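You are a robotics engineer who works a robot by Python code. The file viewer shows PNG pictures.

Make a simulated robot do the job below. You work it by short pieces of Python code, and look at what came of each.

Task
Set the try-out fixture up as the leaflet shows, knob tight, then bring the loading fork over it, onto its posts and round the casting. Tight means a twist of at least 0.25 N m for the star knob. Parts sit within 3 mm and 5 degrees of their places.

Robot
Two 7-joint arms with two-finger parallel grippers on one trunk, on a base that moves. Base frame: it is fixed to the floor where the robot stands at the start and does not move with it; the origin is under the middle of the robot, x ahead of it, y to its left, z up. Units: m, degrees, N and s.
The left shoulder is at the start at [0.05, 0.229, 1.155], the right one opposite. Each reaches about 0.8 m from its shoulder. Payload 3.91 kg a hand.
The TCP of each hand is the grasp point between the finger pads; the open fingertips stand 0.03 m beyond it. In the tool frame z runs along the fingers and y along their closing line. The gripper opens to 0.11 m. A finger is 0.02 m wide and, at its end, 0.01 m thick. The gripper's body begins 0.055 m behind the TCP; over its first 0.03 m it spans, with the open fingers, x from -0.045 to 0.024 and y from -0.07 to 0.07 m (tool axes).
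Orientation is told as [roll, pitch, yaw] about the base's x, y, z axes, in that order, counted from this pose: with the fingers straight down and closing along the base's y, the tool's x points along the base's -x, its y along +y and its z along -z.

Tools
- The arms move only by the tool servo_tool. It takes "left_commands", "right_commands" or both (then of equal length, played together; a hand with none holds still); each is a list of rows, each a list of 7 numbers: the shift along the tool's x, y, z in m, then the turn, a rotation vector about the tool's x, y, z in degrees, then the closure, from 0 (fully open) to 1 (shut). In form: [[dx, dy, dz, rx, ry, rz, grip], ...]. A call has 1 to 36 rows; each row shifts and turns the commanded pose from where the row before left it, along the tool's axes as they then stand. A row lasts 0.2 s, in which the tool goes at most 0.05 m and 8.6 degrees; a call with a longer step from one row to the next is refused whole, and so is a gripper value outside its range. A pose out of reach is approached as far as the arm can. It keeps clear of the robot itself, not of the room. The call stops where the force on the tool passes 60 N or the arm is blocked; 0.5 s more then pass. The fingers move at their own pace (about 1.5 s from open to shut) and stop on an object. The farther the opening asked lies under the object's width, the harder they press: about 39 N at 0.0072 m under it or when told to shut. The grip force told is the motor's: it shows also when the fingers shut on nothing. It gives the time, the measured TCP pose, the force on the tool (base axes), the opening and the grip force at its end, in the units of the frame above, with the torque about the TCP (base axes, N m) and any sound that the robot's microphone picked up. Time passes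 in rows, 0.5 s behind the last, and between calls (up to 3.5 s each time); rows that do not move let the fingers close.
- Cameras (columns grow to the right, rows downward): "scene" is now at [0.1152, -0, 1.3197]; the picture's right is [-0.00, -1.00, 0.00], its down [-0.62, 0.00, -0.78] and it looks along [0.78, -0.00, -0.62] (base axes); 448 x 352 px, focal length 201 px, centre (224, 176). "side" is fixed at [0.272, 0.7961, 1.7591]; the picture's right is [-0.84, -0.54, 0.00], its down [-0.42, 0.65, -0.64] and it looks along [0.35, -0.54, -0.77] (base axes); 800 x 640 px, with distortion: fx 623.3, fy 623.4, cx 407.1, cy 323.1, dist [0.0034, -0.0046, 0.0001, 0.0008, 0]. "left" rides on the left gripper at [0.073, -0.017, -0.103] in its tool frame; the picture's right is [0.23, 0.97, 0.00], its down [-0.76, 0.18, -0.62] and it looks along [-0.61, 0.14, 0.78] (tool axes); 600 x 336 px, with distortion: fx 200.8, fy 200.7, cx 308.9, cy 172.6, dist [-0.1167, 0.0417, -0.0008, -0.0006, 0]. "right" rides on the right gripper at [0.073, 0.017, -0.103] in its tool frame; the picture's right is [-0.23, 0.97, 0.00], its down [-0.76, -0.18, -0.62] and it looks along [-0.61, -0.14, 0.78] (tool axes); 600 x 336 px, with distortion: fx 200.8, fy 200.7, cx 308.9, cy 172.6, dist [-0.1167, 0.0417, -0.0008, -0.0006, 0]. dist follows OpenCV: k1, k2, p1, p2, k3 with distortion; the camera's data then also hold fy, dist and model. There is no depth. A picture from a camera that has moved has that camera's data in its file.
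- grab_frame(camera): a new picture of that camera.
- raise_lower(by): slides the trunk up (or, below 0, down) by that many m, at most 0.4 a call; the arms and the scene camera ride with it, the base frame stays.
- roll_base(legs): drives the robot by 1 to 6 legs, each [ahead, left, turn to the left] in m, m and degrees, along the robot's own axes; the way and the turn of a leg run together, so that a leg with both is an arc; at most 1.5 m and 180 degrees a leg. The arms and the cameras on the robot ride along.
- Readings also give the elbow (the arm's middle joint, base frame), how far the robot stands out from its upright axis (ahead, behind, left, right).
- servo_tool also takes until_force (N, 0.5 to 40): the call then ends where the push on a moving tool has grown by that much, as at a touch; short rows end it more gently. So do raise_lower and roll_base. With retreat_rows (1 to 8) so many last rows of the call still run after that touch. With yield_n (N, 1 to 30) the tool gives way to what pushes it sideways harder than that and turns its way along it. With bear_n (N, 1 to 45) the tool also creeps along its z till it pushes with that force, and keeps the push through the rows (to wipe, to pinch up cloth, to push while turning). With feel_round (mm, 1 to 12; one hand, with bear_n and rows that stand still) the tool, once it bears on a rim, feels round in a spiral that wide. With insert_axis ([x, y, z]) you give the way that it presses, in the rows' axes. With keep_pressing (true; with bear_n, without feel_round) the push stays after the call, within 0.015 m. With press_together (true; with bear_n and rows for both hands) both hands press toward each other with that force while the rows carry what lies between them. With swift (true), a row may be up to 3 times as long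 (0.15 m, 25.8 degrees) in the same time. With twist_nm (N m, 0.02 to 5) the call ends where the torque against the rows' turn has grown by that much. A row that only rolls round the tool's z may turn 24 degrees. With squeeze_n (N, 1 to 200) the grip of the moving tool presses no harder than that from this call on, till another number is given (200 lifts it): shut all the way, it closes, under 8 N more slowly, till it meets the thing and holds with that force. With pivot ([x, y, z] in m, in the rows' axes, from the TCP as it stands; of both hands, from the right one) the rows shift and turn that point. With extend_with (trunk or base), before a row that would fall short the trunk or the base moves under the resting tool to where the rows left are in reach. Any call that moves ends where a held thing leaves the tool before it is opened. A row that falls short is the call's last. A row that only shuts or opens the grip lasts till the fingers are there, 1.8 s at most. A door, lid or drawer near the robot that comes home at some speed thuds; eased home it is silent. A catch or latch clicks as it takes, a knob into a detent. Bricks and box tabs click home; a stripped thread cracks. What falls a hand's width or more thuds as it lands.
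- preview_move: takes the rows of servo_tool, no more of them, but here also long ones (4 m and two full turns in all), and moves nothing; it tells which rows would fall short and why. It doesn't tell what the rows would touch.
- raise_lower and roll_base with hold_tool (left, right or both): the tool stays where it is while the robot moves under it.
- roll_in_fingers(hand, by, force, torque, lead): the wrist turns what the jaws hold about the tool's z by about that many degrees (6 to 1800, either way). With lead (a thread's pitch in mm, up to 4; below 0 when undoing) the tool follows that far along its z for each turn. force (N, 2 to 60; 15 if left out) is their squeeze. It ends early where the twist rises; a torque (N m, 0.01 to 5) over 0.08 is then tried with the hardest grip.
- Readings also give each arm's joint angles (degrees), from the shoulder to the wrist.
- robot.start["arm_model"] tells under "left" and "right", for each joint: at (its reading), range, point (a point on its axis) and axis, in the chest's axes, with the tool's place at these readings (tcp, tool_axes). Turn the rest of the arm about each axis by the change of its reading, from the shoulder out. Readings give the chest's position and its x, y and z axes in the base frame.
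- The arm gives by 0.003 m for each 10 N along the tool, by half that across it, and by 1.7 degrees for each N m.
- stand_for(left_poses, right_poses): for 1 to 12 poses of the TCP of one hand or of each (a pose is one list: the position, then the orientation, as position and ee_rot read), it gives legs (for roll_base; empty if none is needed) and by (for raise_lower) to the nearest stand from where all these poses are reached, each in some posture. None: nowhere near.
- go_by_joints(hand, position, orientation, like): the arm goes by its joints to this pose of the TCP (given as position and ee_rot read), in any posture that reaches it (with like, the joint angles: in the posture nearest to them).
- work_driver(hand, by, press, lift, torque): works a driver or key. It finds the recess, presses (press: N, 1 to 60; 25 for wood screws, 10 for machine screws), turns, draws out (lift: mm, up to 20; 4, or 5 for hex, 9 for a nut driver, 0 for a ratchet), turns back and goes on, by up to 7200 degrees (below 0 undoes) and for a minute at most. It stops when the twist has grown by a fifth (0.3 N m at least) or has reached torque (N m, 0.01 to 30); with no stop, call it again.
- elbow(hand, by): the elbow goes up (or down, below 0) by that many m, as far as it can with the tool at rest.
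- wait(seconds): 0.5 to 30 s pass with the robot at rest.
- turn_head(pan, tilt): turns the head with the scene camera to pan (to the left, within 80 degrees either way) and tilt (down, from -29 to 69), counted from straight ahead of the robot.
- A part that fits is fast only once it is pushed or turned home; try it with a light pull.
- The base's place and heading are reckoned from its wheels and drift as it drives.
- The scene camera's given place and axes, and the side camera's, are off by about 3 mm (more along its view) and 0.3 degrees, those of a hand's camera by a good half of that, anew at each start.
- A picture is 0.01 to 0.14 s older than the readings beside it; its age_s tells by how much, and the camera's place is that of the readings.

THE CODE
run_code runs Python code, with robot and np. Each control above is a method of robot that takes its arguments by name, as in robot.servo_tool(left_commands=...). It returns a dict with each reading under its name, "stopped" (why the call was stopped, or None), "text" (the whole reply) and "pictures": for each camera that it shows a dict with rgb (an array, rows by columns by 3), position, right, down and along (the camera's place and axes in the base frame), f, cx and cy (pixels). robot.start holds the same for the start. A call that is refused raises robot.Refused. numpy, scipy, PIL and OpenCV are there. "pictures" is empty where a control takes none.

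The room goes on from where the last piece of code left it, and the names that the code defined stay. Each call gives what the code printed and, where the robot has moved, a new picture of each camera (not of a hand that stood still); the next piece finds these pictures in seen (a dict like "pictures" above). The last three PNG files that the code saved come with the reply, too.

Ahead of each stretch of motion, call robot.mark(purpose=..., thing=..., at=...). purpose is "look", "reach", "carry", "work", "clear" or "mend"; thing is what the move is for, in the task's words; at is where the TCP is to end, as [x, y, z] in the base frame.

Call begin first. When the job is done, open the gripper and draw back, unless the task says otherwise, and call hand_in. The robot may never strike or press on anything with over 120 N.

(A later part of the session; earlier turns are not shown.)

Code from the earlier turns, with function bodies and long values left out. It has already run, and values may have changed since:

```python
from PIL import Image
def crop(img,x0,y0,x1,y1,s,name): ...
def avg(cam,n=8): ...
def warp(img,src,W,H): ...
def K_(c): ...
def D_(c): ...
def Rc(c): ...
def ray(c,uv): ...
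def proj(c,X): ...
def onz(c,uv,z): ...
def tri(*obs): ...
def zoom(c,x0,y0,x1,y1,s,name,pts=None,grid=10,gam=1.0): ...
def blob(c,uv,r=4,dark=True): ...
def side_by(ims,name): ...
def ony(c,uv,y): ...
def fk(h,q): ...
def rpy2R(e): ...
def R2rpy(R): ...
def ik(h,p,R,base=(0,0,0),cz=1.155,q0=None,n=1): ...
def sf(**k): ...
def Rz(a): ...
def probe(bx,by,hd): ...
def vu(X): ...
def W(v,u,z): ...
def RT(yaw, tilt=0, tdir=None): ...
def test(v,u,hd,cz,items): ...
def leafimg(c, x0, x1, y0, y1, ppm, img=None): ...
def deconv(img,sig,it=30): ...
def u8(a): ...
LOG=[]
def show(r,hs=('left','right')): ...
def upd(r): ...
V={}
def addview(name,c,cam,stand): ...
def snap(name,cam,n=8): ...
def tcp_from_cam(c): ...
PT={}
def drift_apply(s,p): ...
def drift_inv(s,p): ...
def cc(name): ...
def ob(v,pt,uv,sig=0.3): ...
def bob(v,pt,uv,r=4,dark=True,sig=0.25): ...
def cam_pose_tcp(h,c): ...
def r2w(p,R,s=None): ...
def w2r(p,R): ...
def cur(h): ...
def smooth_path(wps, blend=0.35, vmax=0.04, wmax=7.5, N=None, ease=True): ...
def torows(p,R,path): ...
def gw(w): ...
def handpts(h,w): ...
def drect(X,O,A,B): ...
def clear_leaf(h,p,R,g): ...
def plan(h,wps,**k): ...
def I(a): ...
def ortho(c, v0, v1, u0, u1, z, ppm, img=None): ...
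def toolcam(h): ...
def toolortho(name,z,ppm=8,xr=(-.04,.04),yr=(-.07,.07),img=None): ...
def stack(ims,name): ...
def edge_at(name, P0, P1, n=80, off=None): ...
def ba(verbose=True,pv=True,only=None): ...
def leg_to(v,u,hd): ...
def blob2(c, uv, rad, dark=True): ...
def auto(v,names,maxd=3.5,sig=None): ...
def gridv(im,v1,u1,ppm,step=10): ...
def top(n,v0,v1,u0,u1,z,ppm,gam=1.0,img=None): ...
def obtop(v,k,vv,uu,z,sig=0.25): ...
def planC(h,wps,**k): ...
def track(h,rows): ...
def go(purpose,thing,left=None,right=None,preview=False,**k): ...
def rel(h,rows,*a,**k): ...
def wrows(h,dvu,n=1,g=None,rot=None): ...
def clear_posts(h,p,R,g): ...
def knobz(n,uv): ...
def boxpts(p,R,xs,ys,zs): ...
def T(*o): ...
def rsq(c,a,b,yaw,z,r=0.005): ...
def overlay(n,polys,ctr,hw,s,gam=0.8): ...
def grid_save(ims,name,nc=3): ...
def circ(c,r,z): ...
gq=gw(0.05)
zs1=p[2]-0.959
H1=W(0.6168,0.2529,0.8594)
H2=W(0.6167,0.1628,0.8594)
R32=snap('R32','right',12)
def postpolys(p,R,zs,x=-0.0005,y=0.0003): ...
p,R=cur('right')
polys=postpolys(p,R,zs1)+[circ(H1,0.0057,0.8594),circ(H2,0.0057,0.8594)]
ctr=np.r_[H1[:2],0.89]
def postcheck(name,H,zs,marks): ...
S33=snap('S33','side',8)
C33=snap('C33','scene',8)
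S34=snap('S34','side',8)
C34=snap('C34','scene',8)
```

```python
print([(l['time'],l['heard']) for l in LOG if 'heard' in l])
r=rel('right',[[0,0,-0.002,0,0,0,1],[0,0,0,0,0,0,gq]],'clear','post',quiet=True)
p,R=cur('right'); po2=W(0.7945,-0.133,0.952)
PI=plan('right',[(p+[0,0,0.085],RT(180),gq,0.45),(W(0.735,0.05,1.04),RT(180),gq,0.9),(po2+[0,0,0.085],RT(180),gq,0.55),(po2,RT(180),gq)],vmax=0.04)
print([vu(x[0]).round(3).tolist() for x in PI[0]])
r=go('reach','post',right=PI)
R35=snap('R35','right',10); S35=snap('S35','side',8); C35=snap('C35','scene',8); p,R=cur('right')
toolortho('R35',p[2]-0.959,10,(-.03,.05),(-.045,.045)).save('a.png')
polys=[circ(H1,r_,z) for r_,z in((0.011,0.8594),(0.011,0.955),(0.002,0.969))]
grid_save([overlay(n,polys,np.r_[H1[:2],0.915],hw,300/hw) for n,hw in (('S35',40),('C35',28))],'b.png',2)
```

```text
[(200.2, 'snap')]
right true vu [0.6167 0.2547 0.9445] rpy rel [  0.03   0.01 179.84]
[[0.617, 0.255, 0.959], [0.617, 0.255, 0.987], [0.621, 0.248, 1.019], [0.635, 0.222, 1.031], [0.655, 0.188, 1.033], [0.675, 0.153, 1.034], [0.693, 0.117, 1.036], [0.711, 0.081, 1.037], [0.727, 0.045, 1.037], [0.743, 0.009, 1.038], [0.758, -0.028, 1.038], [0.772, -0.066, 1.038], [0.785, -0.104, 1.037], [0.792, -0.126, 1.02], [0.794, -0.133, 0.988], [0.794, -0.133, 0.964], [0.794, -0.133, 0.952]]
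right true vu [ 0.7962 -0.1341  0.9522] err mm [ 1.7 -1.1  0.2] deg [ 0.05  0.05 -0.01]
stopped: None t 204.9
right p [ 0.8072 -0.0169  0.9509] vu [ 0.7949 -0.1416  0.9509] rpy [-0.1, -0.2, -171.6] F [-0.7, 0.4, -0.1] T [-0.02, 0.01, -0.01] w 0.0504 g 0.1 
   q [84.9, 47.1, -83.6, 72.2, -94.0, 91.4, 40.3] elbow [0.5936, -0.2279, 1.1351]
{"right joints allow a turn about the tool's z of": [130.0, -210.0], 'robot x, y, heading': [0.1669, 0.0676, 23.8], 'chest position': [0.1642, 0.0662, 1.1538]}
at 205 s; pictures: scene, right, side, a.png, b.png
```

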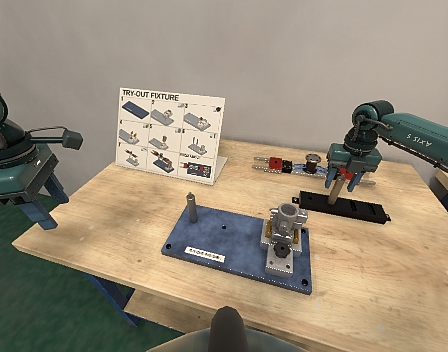

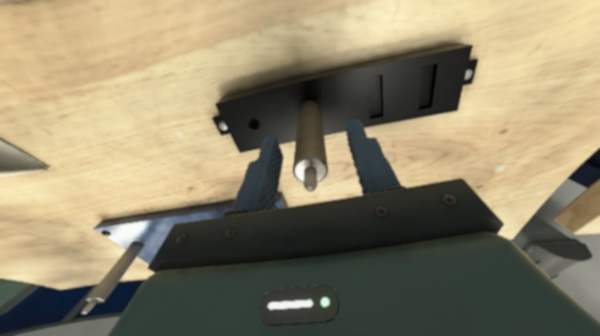

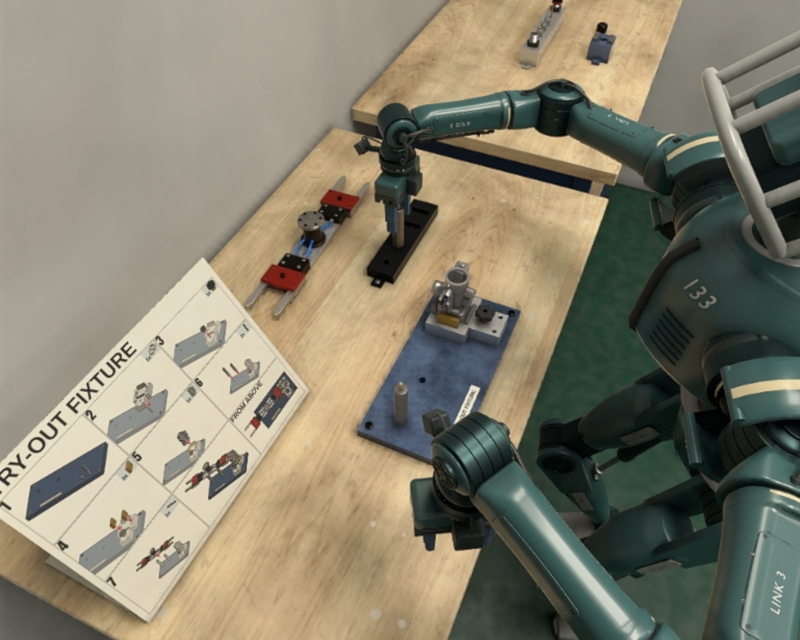

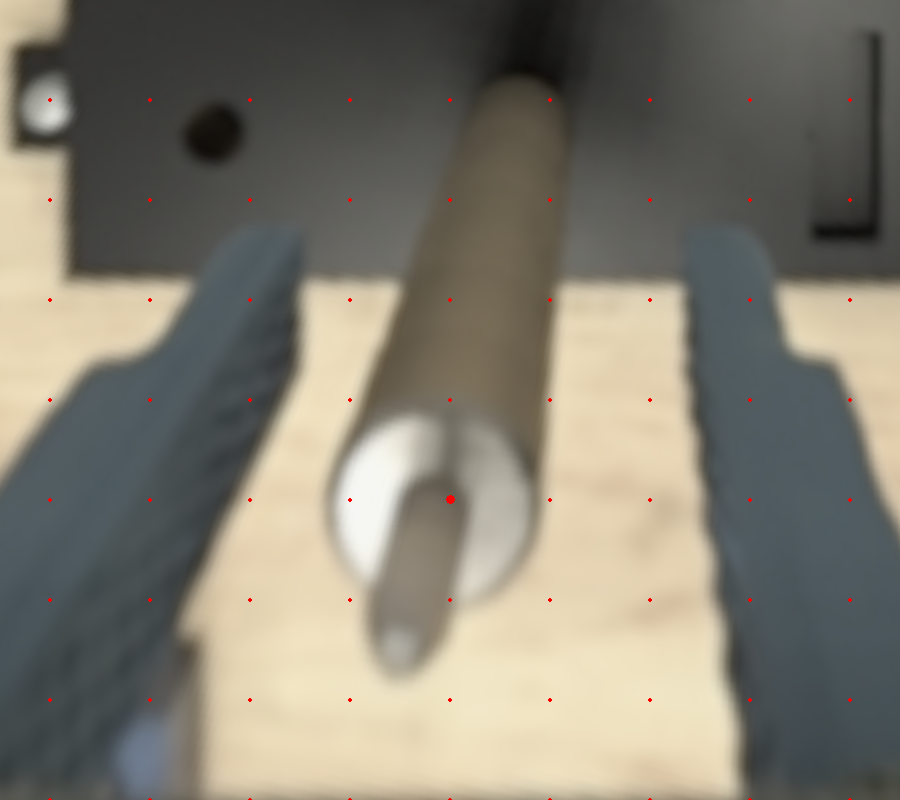

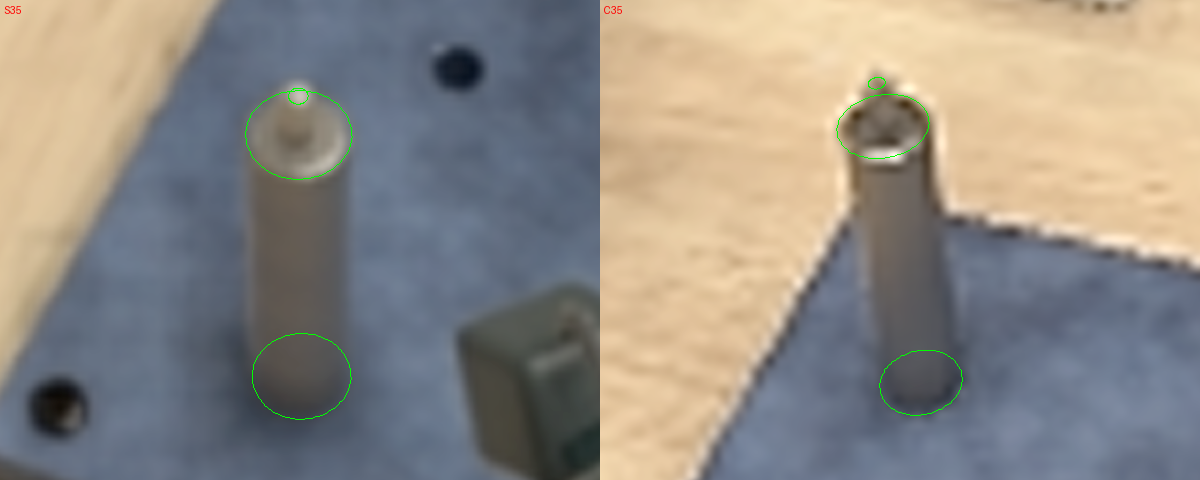

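```python
r=rel('right',[[-0.0004,-0.0018,0,0,0,0,gw(0.04)],[0,0,0,0,0,0,1]],quiet=True)
assert 0.018<r['right_gripper_width']<0.024
p,R=cur('right'); zs2=p[2]-0.959
hp=np.r_[H2[:2],0.974]+W(0.0005,-0.0005,0)
PH=plan('right',[(p+[0,0,0.06],RT(180),1,0.45),(W(0.735,0.065,1.015),RT(180),1,0.8),(hp+W(0.004,-0.004,0.03),RT(180),1,0.7),(hp,RT(180),1)],vmax=0.035)
print([vu(x[0]).round(3).tolist() for x in PH[0]])
r=go('carry','post',right=PH)
e=postcheck('R36',H2,zs2,(('c_fl',7),('c_nl',4)))
R36=V['R36']; S36=snap('S36','side',8); C36=snap('C36','scene',8); p,R=cur('right')
side_by([toolortho('R36',zs2,7,(-.03,.06),(-.035,.035)),zoom(S36,405,355,440,395,16,None,gam=0.7),zoom(C36,212,207,237,237,20,None,gam=0.7)],'b.png')
side_by([top('R36',0.595,0.68,0.05,0.30,0.8594,4.5),top('R36',0.595,0.64,0.14,0.19,p[2]-zs2-0.096,10,gam=0.8)],'a.png')
```

```text
right true vu [ 0.7952 -0.1323  0.9515] rpy rel [   0.01    0.04 -179.96]
[[0.795, -0.132, 0.964], [0.795, -0.132, 0.988], [0.791, -0.12, 1.009], [0.782, -0.09, 1.012], [0.772, -0.057, 1.013], [0.761, -0.024, 1.013], [0.749, 0.007, 1.013], [0.733, 0.036, 1.013], [0.715, 0.063, 1.012], [0.695, 0.089, 1.011], [0.673, 0.114, 1.009], [0.648, 0.136, 1.007], [0.625, 0.156, 0.999], [0.619, 0.161, 0.984], [0.617, 0.162, 0.974]]
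right true vu [0.6179 0.1634 0.9757] err mm [0.7 1.1 1.7] deg [ 0.14  0.17 -0.12]
stopped: None t 209.3
right p [0.5867 0.2529 0.9755] vu [0.6188 0.1591 0.9755] rpy [-0.1, -0.2, -171.6] F [0.4, 0.0, -3.9] T [-0.03, 0.0, -0.03] w 0.0215 g 38.8 
   q [88.0, 13.3, -85.1, 86.5, -92.2, 94.2, 88.5] elbow [0.6049, -0.0471, 1.1451]
{"right joints allow a turn about the tool's z of": [80.0, -260.0], 'robot x, y, heading': [0.1669, 0.0676, 23.8], 'chest position': [0.1643, 0.0663, 1.1529]}
offs [[0.4, 1.6, 0.0], [-1.3, 2.0, 0.0]] needed [ -0.9   1.2 -18.7]
at 209 s; pictures: scene, right, side, b.png, a.png
```

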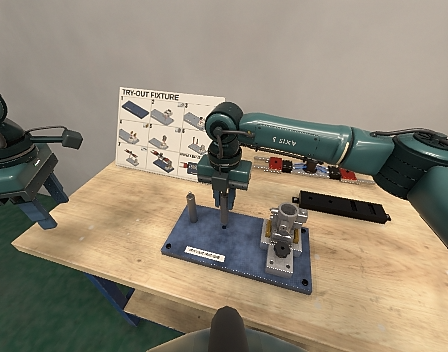

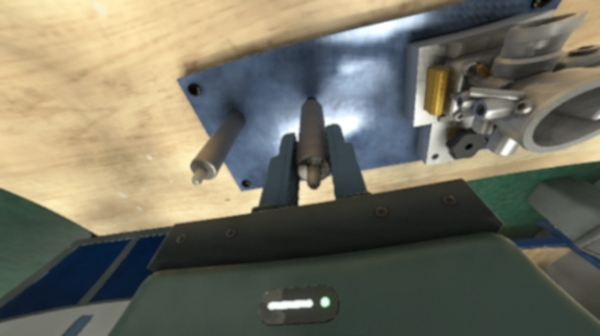

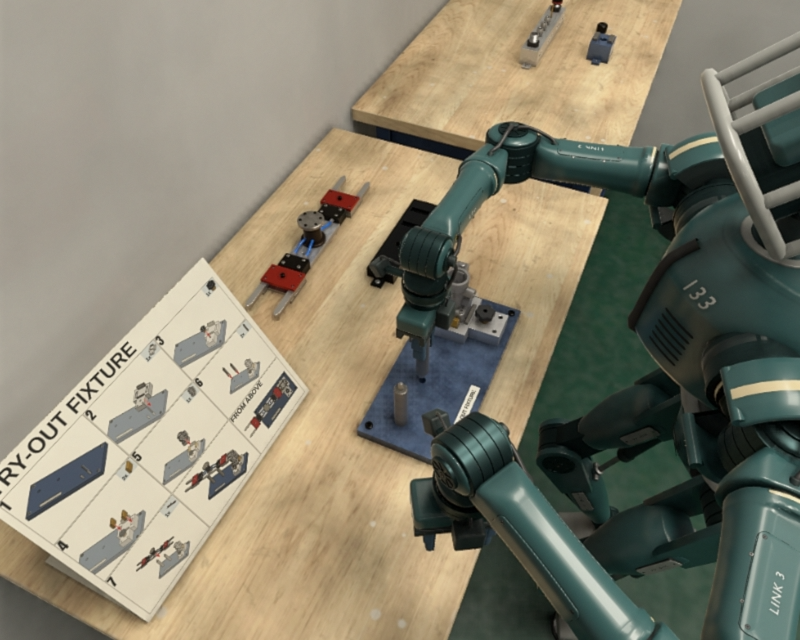

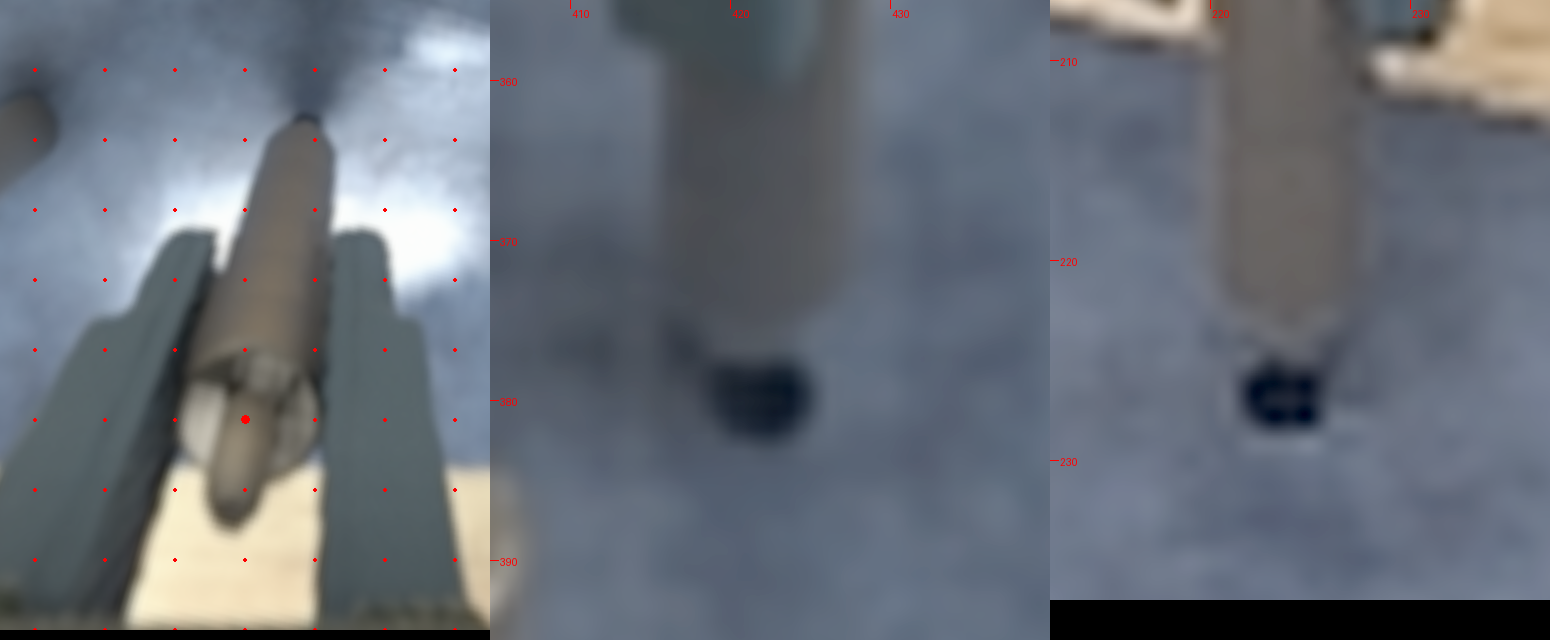

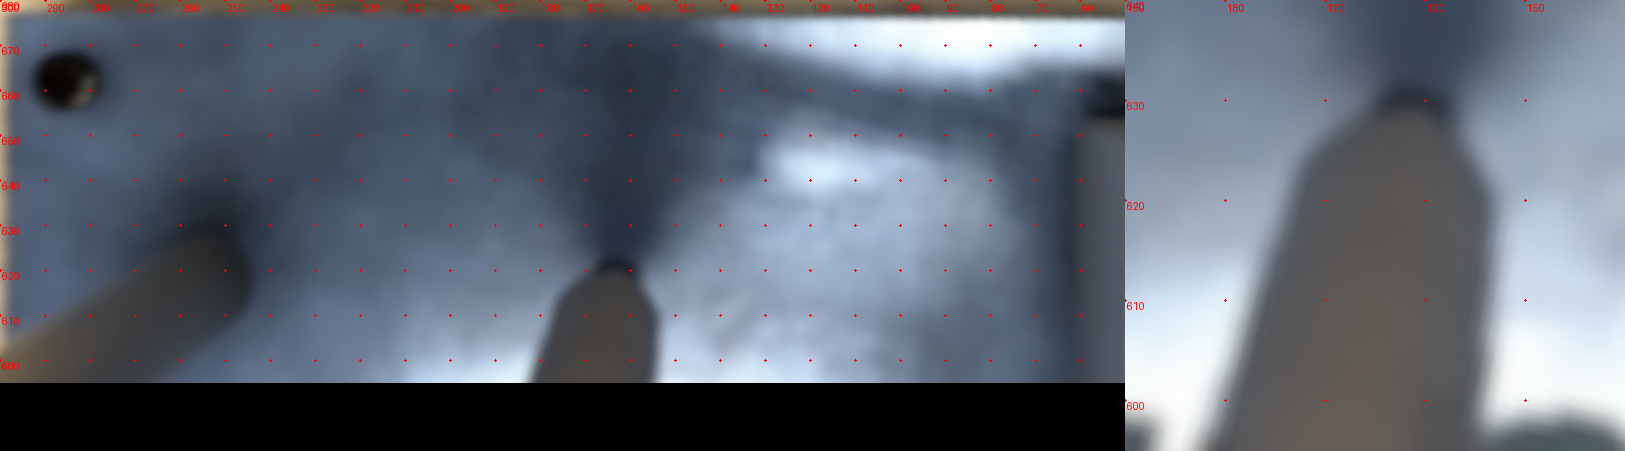

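```python
r=rel('right',wrows('right',[-0.0005,0.0003,-0.003],1)+[[0,0,0,0,0,0,1]]*9,'carry','post',at=cur('right')[0]-[0,0,0.028],bear_n=10)
S37=snap('S37','side',8); C37=snap('C37','scene',8); R37=snap('R37','right',6)
side_by([toolortho('R37',zs2,7,(-.03,.06),(-.035,.035)),zoom(S37,405,355,440,395,16,None,gam=0.7),zoom(C37,212,207,237,237,20,None,gam=0.7)],'b.png')
```

```text
right true vu [0.6159 0.164  0.9481] rpy rel [  -0.02   -0.1  -179.96]
stopped: None t 211.4
right p [0.5865 0.2524 0.948 ] vu [0.6185 0.1586 0.948 ] rpy [-0.1, -0.2, -171.6] F [-0.4, -1.7, 7.4] T [-0.13, 0.05, 0.02] w 0.0215 g 39.2 
   q [85.5, 13.3, -86.8, 86.4, -94.4, 91.8, 88.4] elbow [0.6, -0.0466, 1.1312]
{"right joints allow a turn about the tool's z of": [80.0, -260.0], 'robot x, y, heading': [0.1669, 0.0676, 23.8], 'chest position': [0.1634, 0.0663, 1.1524], 'heard': 'snap'}
at 211 s; pictures: scene, right, side, b.png
```

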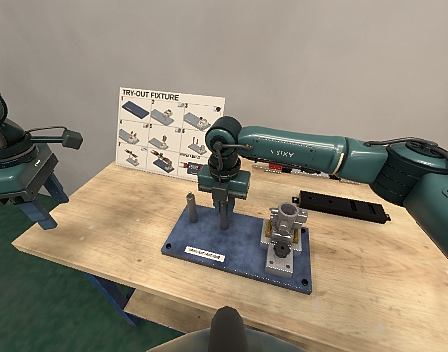

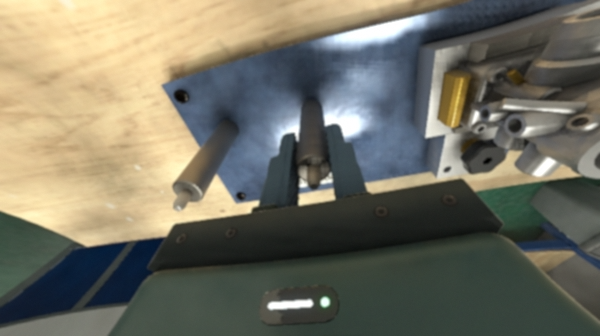

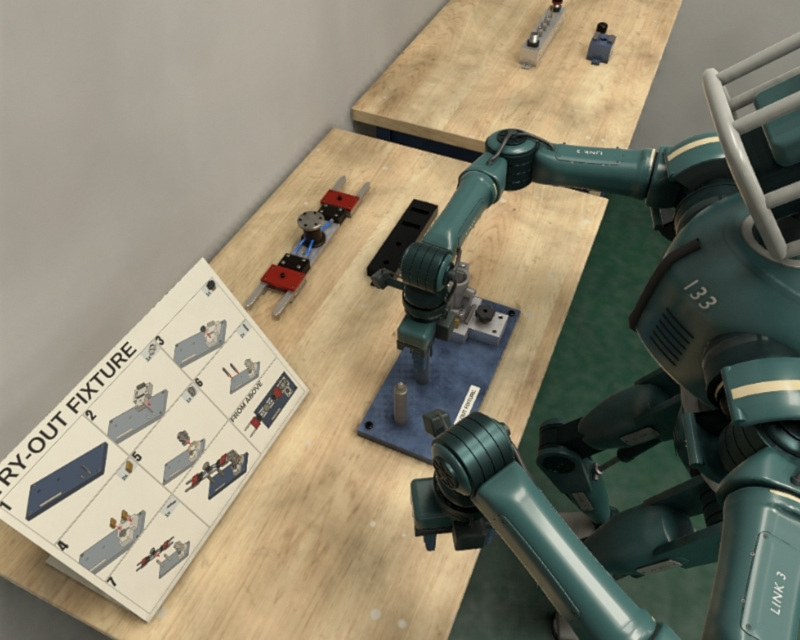

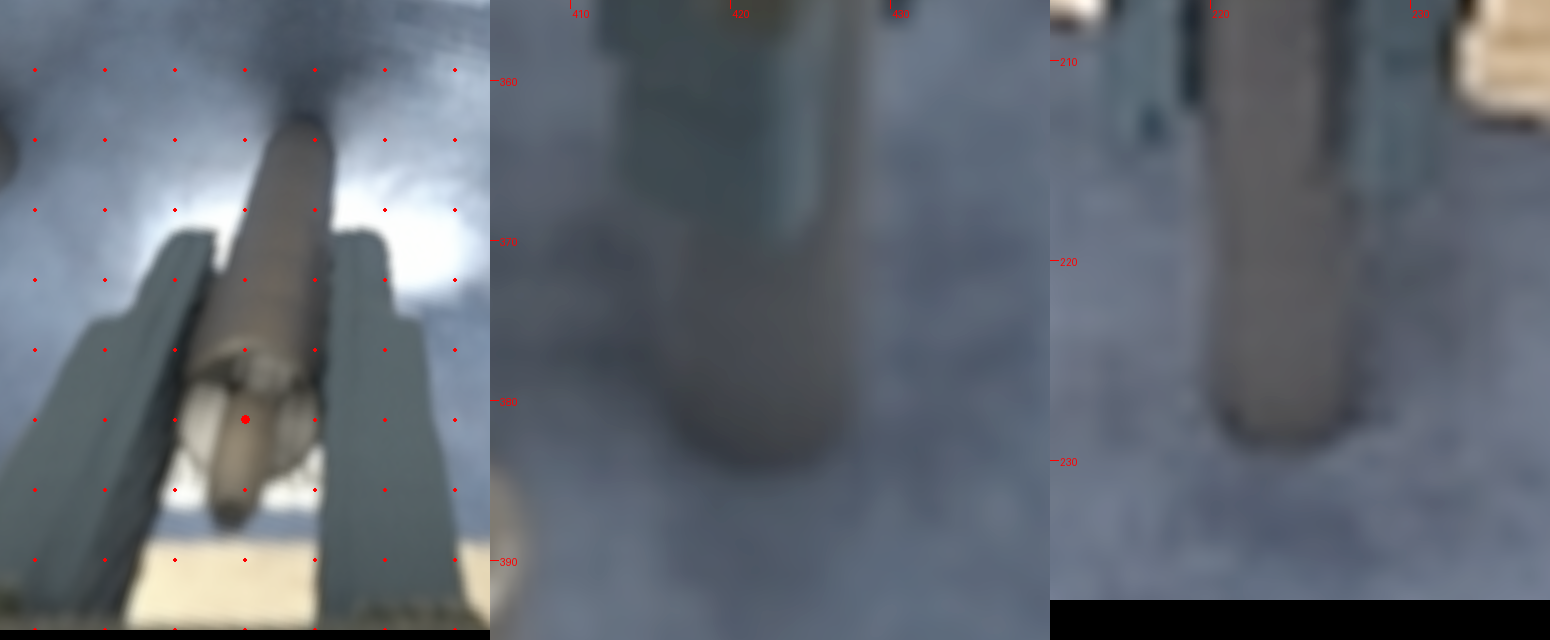

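```python
Sx=snap('S38','side',20); dS=deconv(Sx['f32'],0.8,15)
top('S38',0.92,1.03,-0.32,0.155,0.8665,3.6,img=dS).save('a.png')
fcn=W(0.972,-0.083,0.88)
ims=[]
for n,hw in (('S38',32),('C35',22),('C4',22),('C2',20),('R1',32),('R2',26)):
    u,v=proj(cc(n),fcn); ims.append(zoom(V[n],u-hw,v-hw*0.8,u+hw,v+hw*0.8,280/hw,None,grid=10,gam=0.65))
grid_save(ims,'b.png')
stack([top('L5',0.92,1.02,0.03,0.16,0.853,5),top('R7',0.92,1.02,-0.32,-0.19,0.853,5).transpose(Image.FLIP_LEFT_RIGHT)],'c.png')
```

```text
at 211 s; pictures: a.png, b.png, c.png
```

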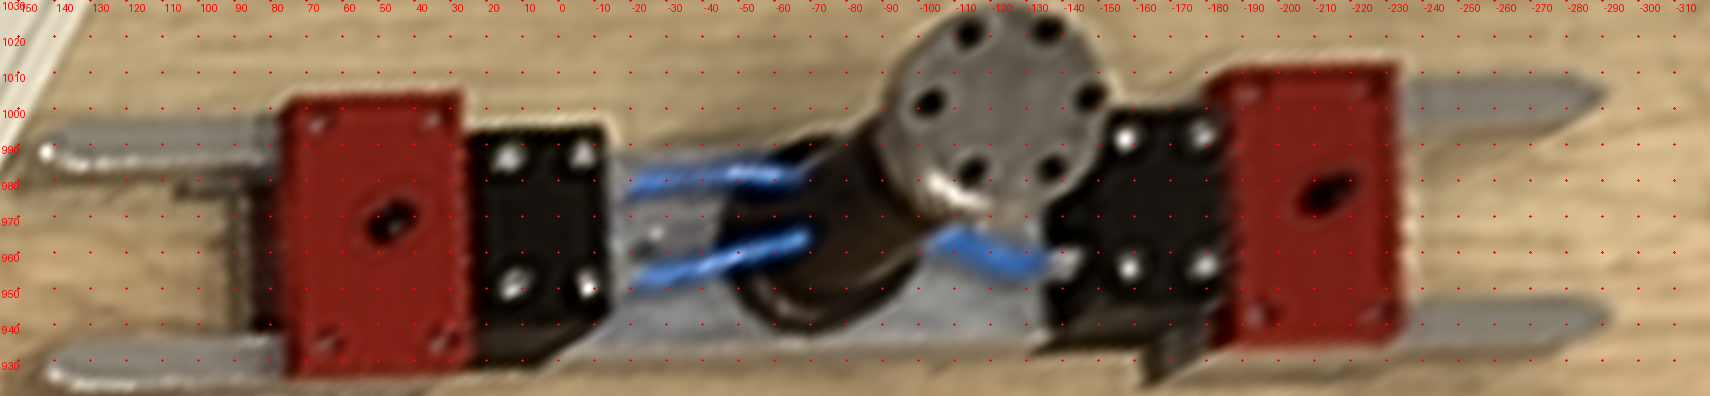

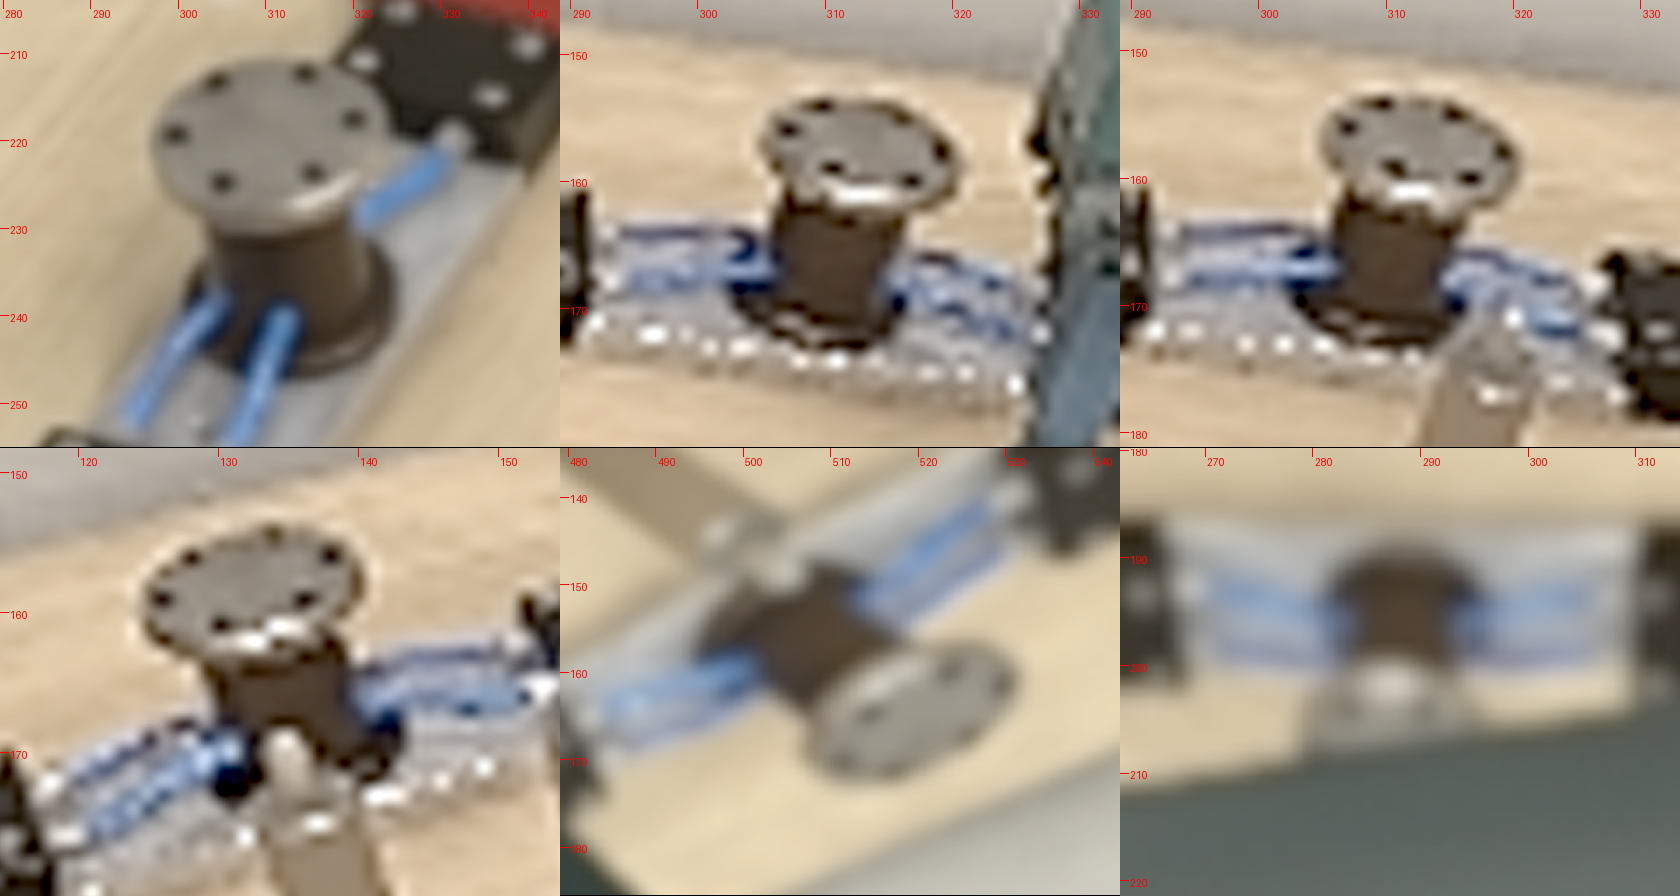

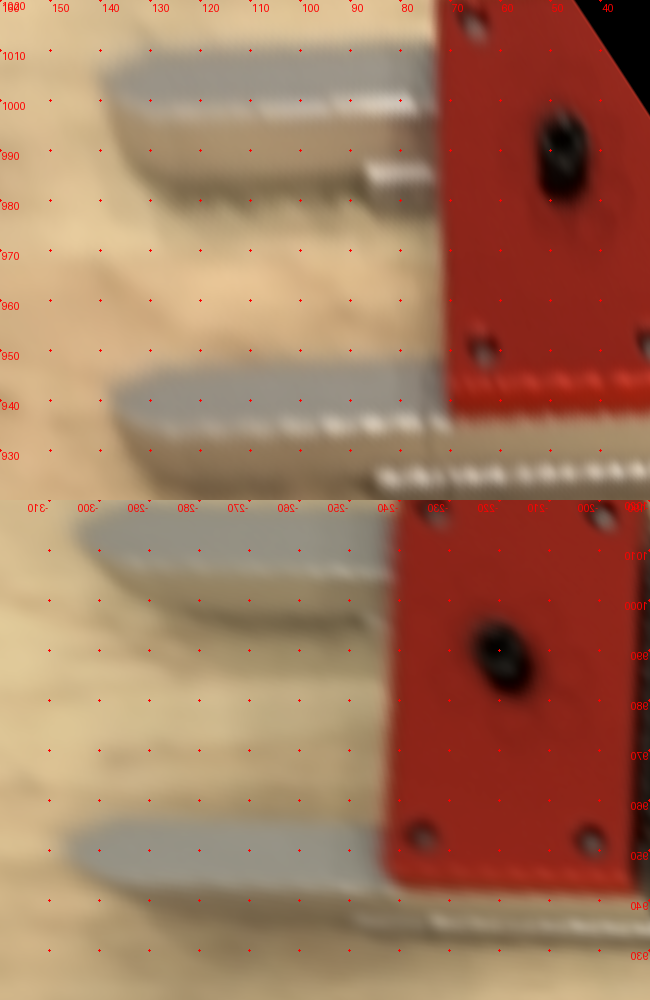

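```python
fh={'a':(('S38',(299.7,219.3)),('C4',(307,156)),('C2',(128,156)),('C35',(307.2,155.8))),
'b':(('S38',(304.5,213.2)),('C4',(309.8,154.1)),('C2',(133.8,154.4)),('C35',(310,153.9))),
'c':(('S38',(314.7,212.3)),('C4',(315.2,154.9)),('C2',(138,155.8)),('C35',(316.2,155))),
'd':(('S38',(320.2,217.5)),('C4',(319.2,158)),('C2',(136.2,159)),('C35',(319.2,157.7))),
'e':(('S38',(315.4,223.8)),('C4',(316.6,160)),('C2',(130.2,160.8)),('C35',(316.8,159.9))),
'f':(('S38',(305.2,224.7)),('C4',(310.6,159.1)),('C2',(125.9,159)),('C35',(310.7,159)))}
# correspondences by order round the circle: try the shifts
names=['C4','C2','C35']; S_=[v[0][1] for v in fh.values()]
best={}
for j,n in enumerate(names):
    pts=[v[j+1][1] for v in fh.values()]
    sc_=[np.mean([np.abs(tri((cc('S38'),S_[i]),(cc(n),pts[(i+s)%6]))[1][0]).sum() for i in range(6)])+1000*np.std([tri((cc('S38'),S_[i]),(cc(n),pts[(i+s)%6]))[0][2] for i in range(6)]) for s in range(6)]
    s=int(np.argmin(sc_)); best[n]=[pts[(i+s)%6] for i in range(6)]
Xs=np.array([vu(tri((cc('S38'),S_[i]),*[(cc(n),best[n][i]) for n in names])[0]) for i in range(6)]); print(Xs,Xs.mean(0))
def ptop(n,v,u,z): return (n,proj(cc(n),W(v/1000,u/1000,z)))
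print('redL screws',T(ptop('S38',934.5,64.5,.8665),ptop('L5',949.5,63.3,.853)),T(ptop('S38',995.5,67,.8665),ptop('L5',1015,65,.853)))
print('redR screws',T(ptop('S38',943,-225.5,.8665),ptop('R7',952.5,-225.3,.853)),T(ptop('S38',942.5,-194,.8665),ptop('R7',951.5,-191.7,.853)))
print('tips',T(ptop('S38',987.5,142,.8665),ptop('L5',1004,139.5,.853)),T(ptop('S38',1004,-290,.8665),ptop('R7',1013.5,-295,.853)),T(ptop('S38',941.5,-291,.8665),ptop('R7',950,-297.5,.853)))
print('hose',T(('S38',(312,239.8)),('C4',(305.5,167.2)),('C2',(131,169.8))))
fc0=Xs.mean(0); FC=W(*fc0)
polys=[circ(FC,r_,z) for r_,z in((0.029,fc0[2]),(0.029,fc0[2]-0.007),(0.018,0.856))]
grid_save([overlay(n,polys,fcn,hw,280/hw,0.65) for n,hw in (('S38',30),('C35',20),('R1',32))],'b.png')
```

```text
[[ 0.9898 -0.072   0.9099]
 [ 0.9903 -0.0929  0.9093]
 [ 0.9724 -0.1039  0.9096]
 [ 0.9536 -0.0935  0.9103]
 [ 0.9534 -0.0727  0.9103]
 [ 0.9707 -0.0611  0.9112]] [ 0.9717 -0.0827  0.9101]
redL screws (array([0.9362, 0.0625, 0.8644]), [[-0.1, -0.2], [0.6, 0.1]]) (array([0.9979, 0.0644, 0.8641]), [[-0.1, -0.4], [1.7, 0.2]])
redR screws (array([ 0.936 , -0.2134,  0.8776]), [[0.0, 0.0], [0.1, 0.0]]) (array([ 0.9368, -0.1845,  0.8754]), [[0.1, 0.1], [0.3, -0.0]])
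tips (array([0.993 , 0.1367, 0.8598]), [[-0.2, -0.5], [1.1, -0.1]]) (array([ 0.9994, -0.283 ,  0.8702]), [[0.3, 0.9], [1.6, 1.2]]) (array([ 0.9331, -0.2758,  0.8793]), [[0.1, 0.2], [0.4, 0.1]])
hose (array([ 0.9628, -0.0658,  0.8672]), [[0.1, 0.6], [0.1, -0.2], [0.1, -0.1]])
at 211 s; pictures: b.png
```

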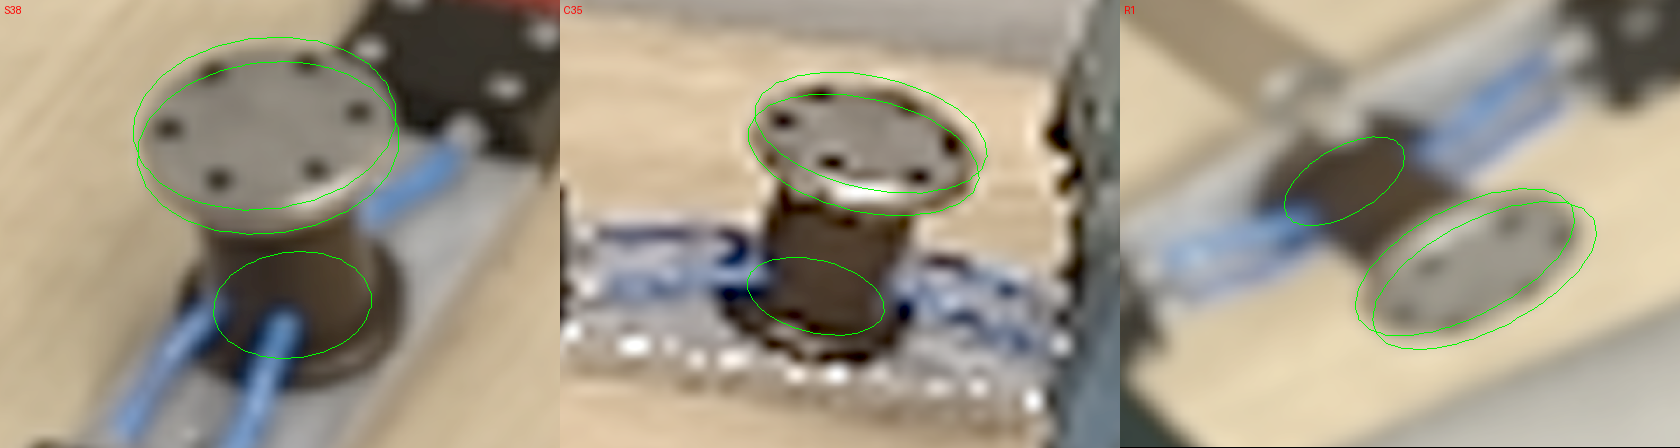

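```python
r=rel('right',[[0,0,-0.002,0,0,0,1],[0,0,0,0,0,0,gq]],'clear','post',quiet=True)
p,R=cur('right'); FCt=W(0.9717,-0.0827,0.9055); Rf=RT(181.8,36,1.8); pf=FCt-Rf[:,2]*0.010; gf=gw(0.085)
print(vu(Rf[:,2]),vu(Rf[:,0]),vu(pf))
PJ=plan('right',[(p+[0,0,0.09],RT(180),gq,0.45),(W(0.80,0.0,1.035),RT(181,22,1),gf,0.9),(pf-Rf[:,2]*0.075+[0,0,0.005],Rf,gf,0.7),(pf-Rf[:,2]*0.055,Rf,gf)],vmax=0.04)
print([vu(x[0]).round(3).tolist() for x in PJ[0]])
extra=torows(*PJ[0][-1][:2],[(pf,Rf,gf),(pf+[0,0,0.05],Rf,gf),(W(0.74,0.0,1.05),Rf,gf),(W(0.611,0.208,1.085),RT(180,36,0),gf),(W(0.611,0.208,1.025),RT(180,36,0),gf)])
print(robot.preview_move(right_commands=PJ[1]+extra)['text'])
```

```text
right true vu [0.6154 0.1633 0.9456] rpy rel [ -0.19  -0.06 179.98]
[ 0.5875  0.0185 -0.809 ] [0.8086 0.0254 0.5878] [ 0.9658 -0.0829  0.9136]
[[0.615, 0.163, 0.96], [0.615, 0.163, 0.988], [0.62, 0.159, 1.021], [0.64, 0.142, 1.035], [0.67, 0.115, 1.035], [0.7, 0.089, 1.035], [0.73, 0.063, 1.034], [0.76, 0.037, 1.03], [0.79, 0.013, 1.025], [0.821, -0.011, 1.017], [0.851, -0.034, 1.008], [0.882, -0.056, 0.997], [0.913, -0.078, 0.983], [0.928, -0.084, 0.968], [0.934, -0.084, 0.958]]
every row is in reach
at 212 s; pictures: scene, right, side
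```

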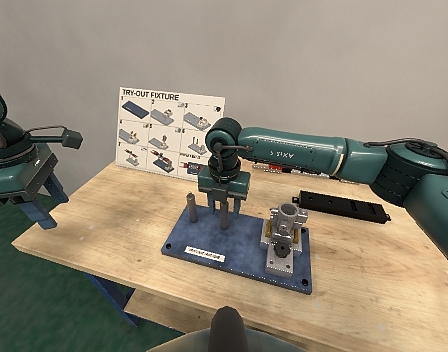

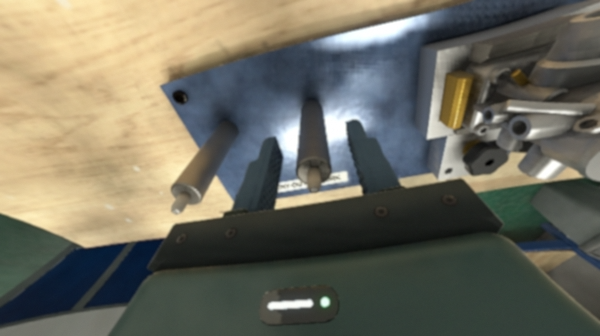

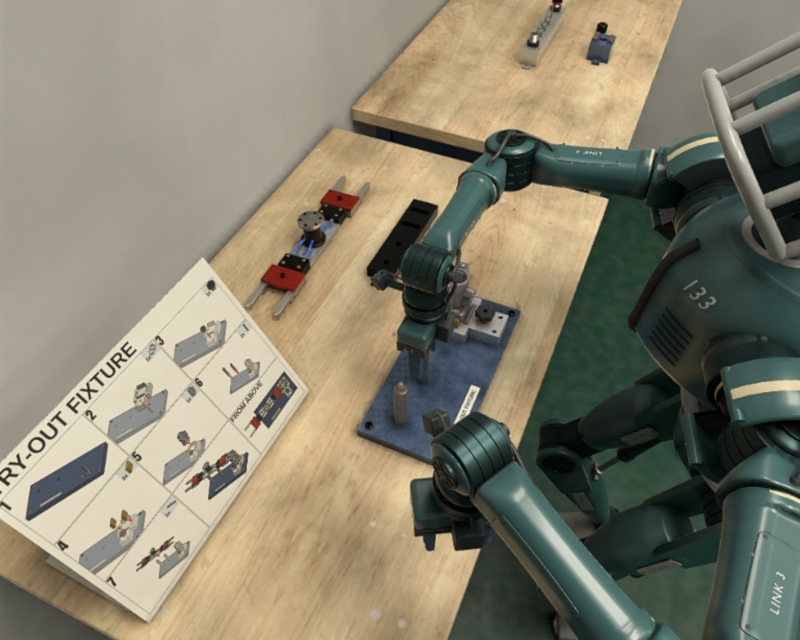

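```python
r=go('reach','loading fork',right=PJ)
R39=snap('R39','right',14); S39=snap('S39','side',8); C39=snap('C39','scene',8)
stack([top('R39',0.93,1.02,-0.32,0.155,0.8655,3.6),top('R39',0.935,1.01,-0.15,-0.015,0.851,8)],'a.png')
top('R39',0.935,1.01,-0.125,-0.04,0.909,10).save('b.png')
polys=[circ(H,r_,z) for H in(H1,H2) for r_,z in((0.011,0.8594),(0.011,0.955),(0.002,0.969))]
grid_save([overlay(n,polys,np.r_[(H1+H2)[:2]/2,0.915],hw,330/hw) for n,hw in (('S39',55),('C39',35))],'c.png',2)
```

```text
right true vu [ 0.937  -0.0841  0.957 ] err mm [ 3.5 -0.2 -1.1] deg [-0.19  0.07 -0.21]
stopped: None t 215.7
right p [0.9389 0.0523 0.9592] vu [ 0.9357 -0.0936  0.9592] rpy [0.2, 35.9, -169.9] F [0.4, 0.1, 0.2] T [-0.05, -0.02, 0.03] w 0.0852 g 0.0 
   q [84.2, 35.9, -86.9, 58.6, -117.8, 59.6, 43.6] elbow [0.6054, -0.1702, 1.1266]
{"right joints allow a turn about the tool's z of": [140.0, -220.0], 'robot x, y, heading': [0.1669, 0.0676, 23.8], 'chest position': [0.1639, 0.0666, 1.1524]}
at 216 s; pictures: scene, right, side, a.png, b.png, c.png
```

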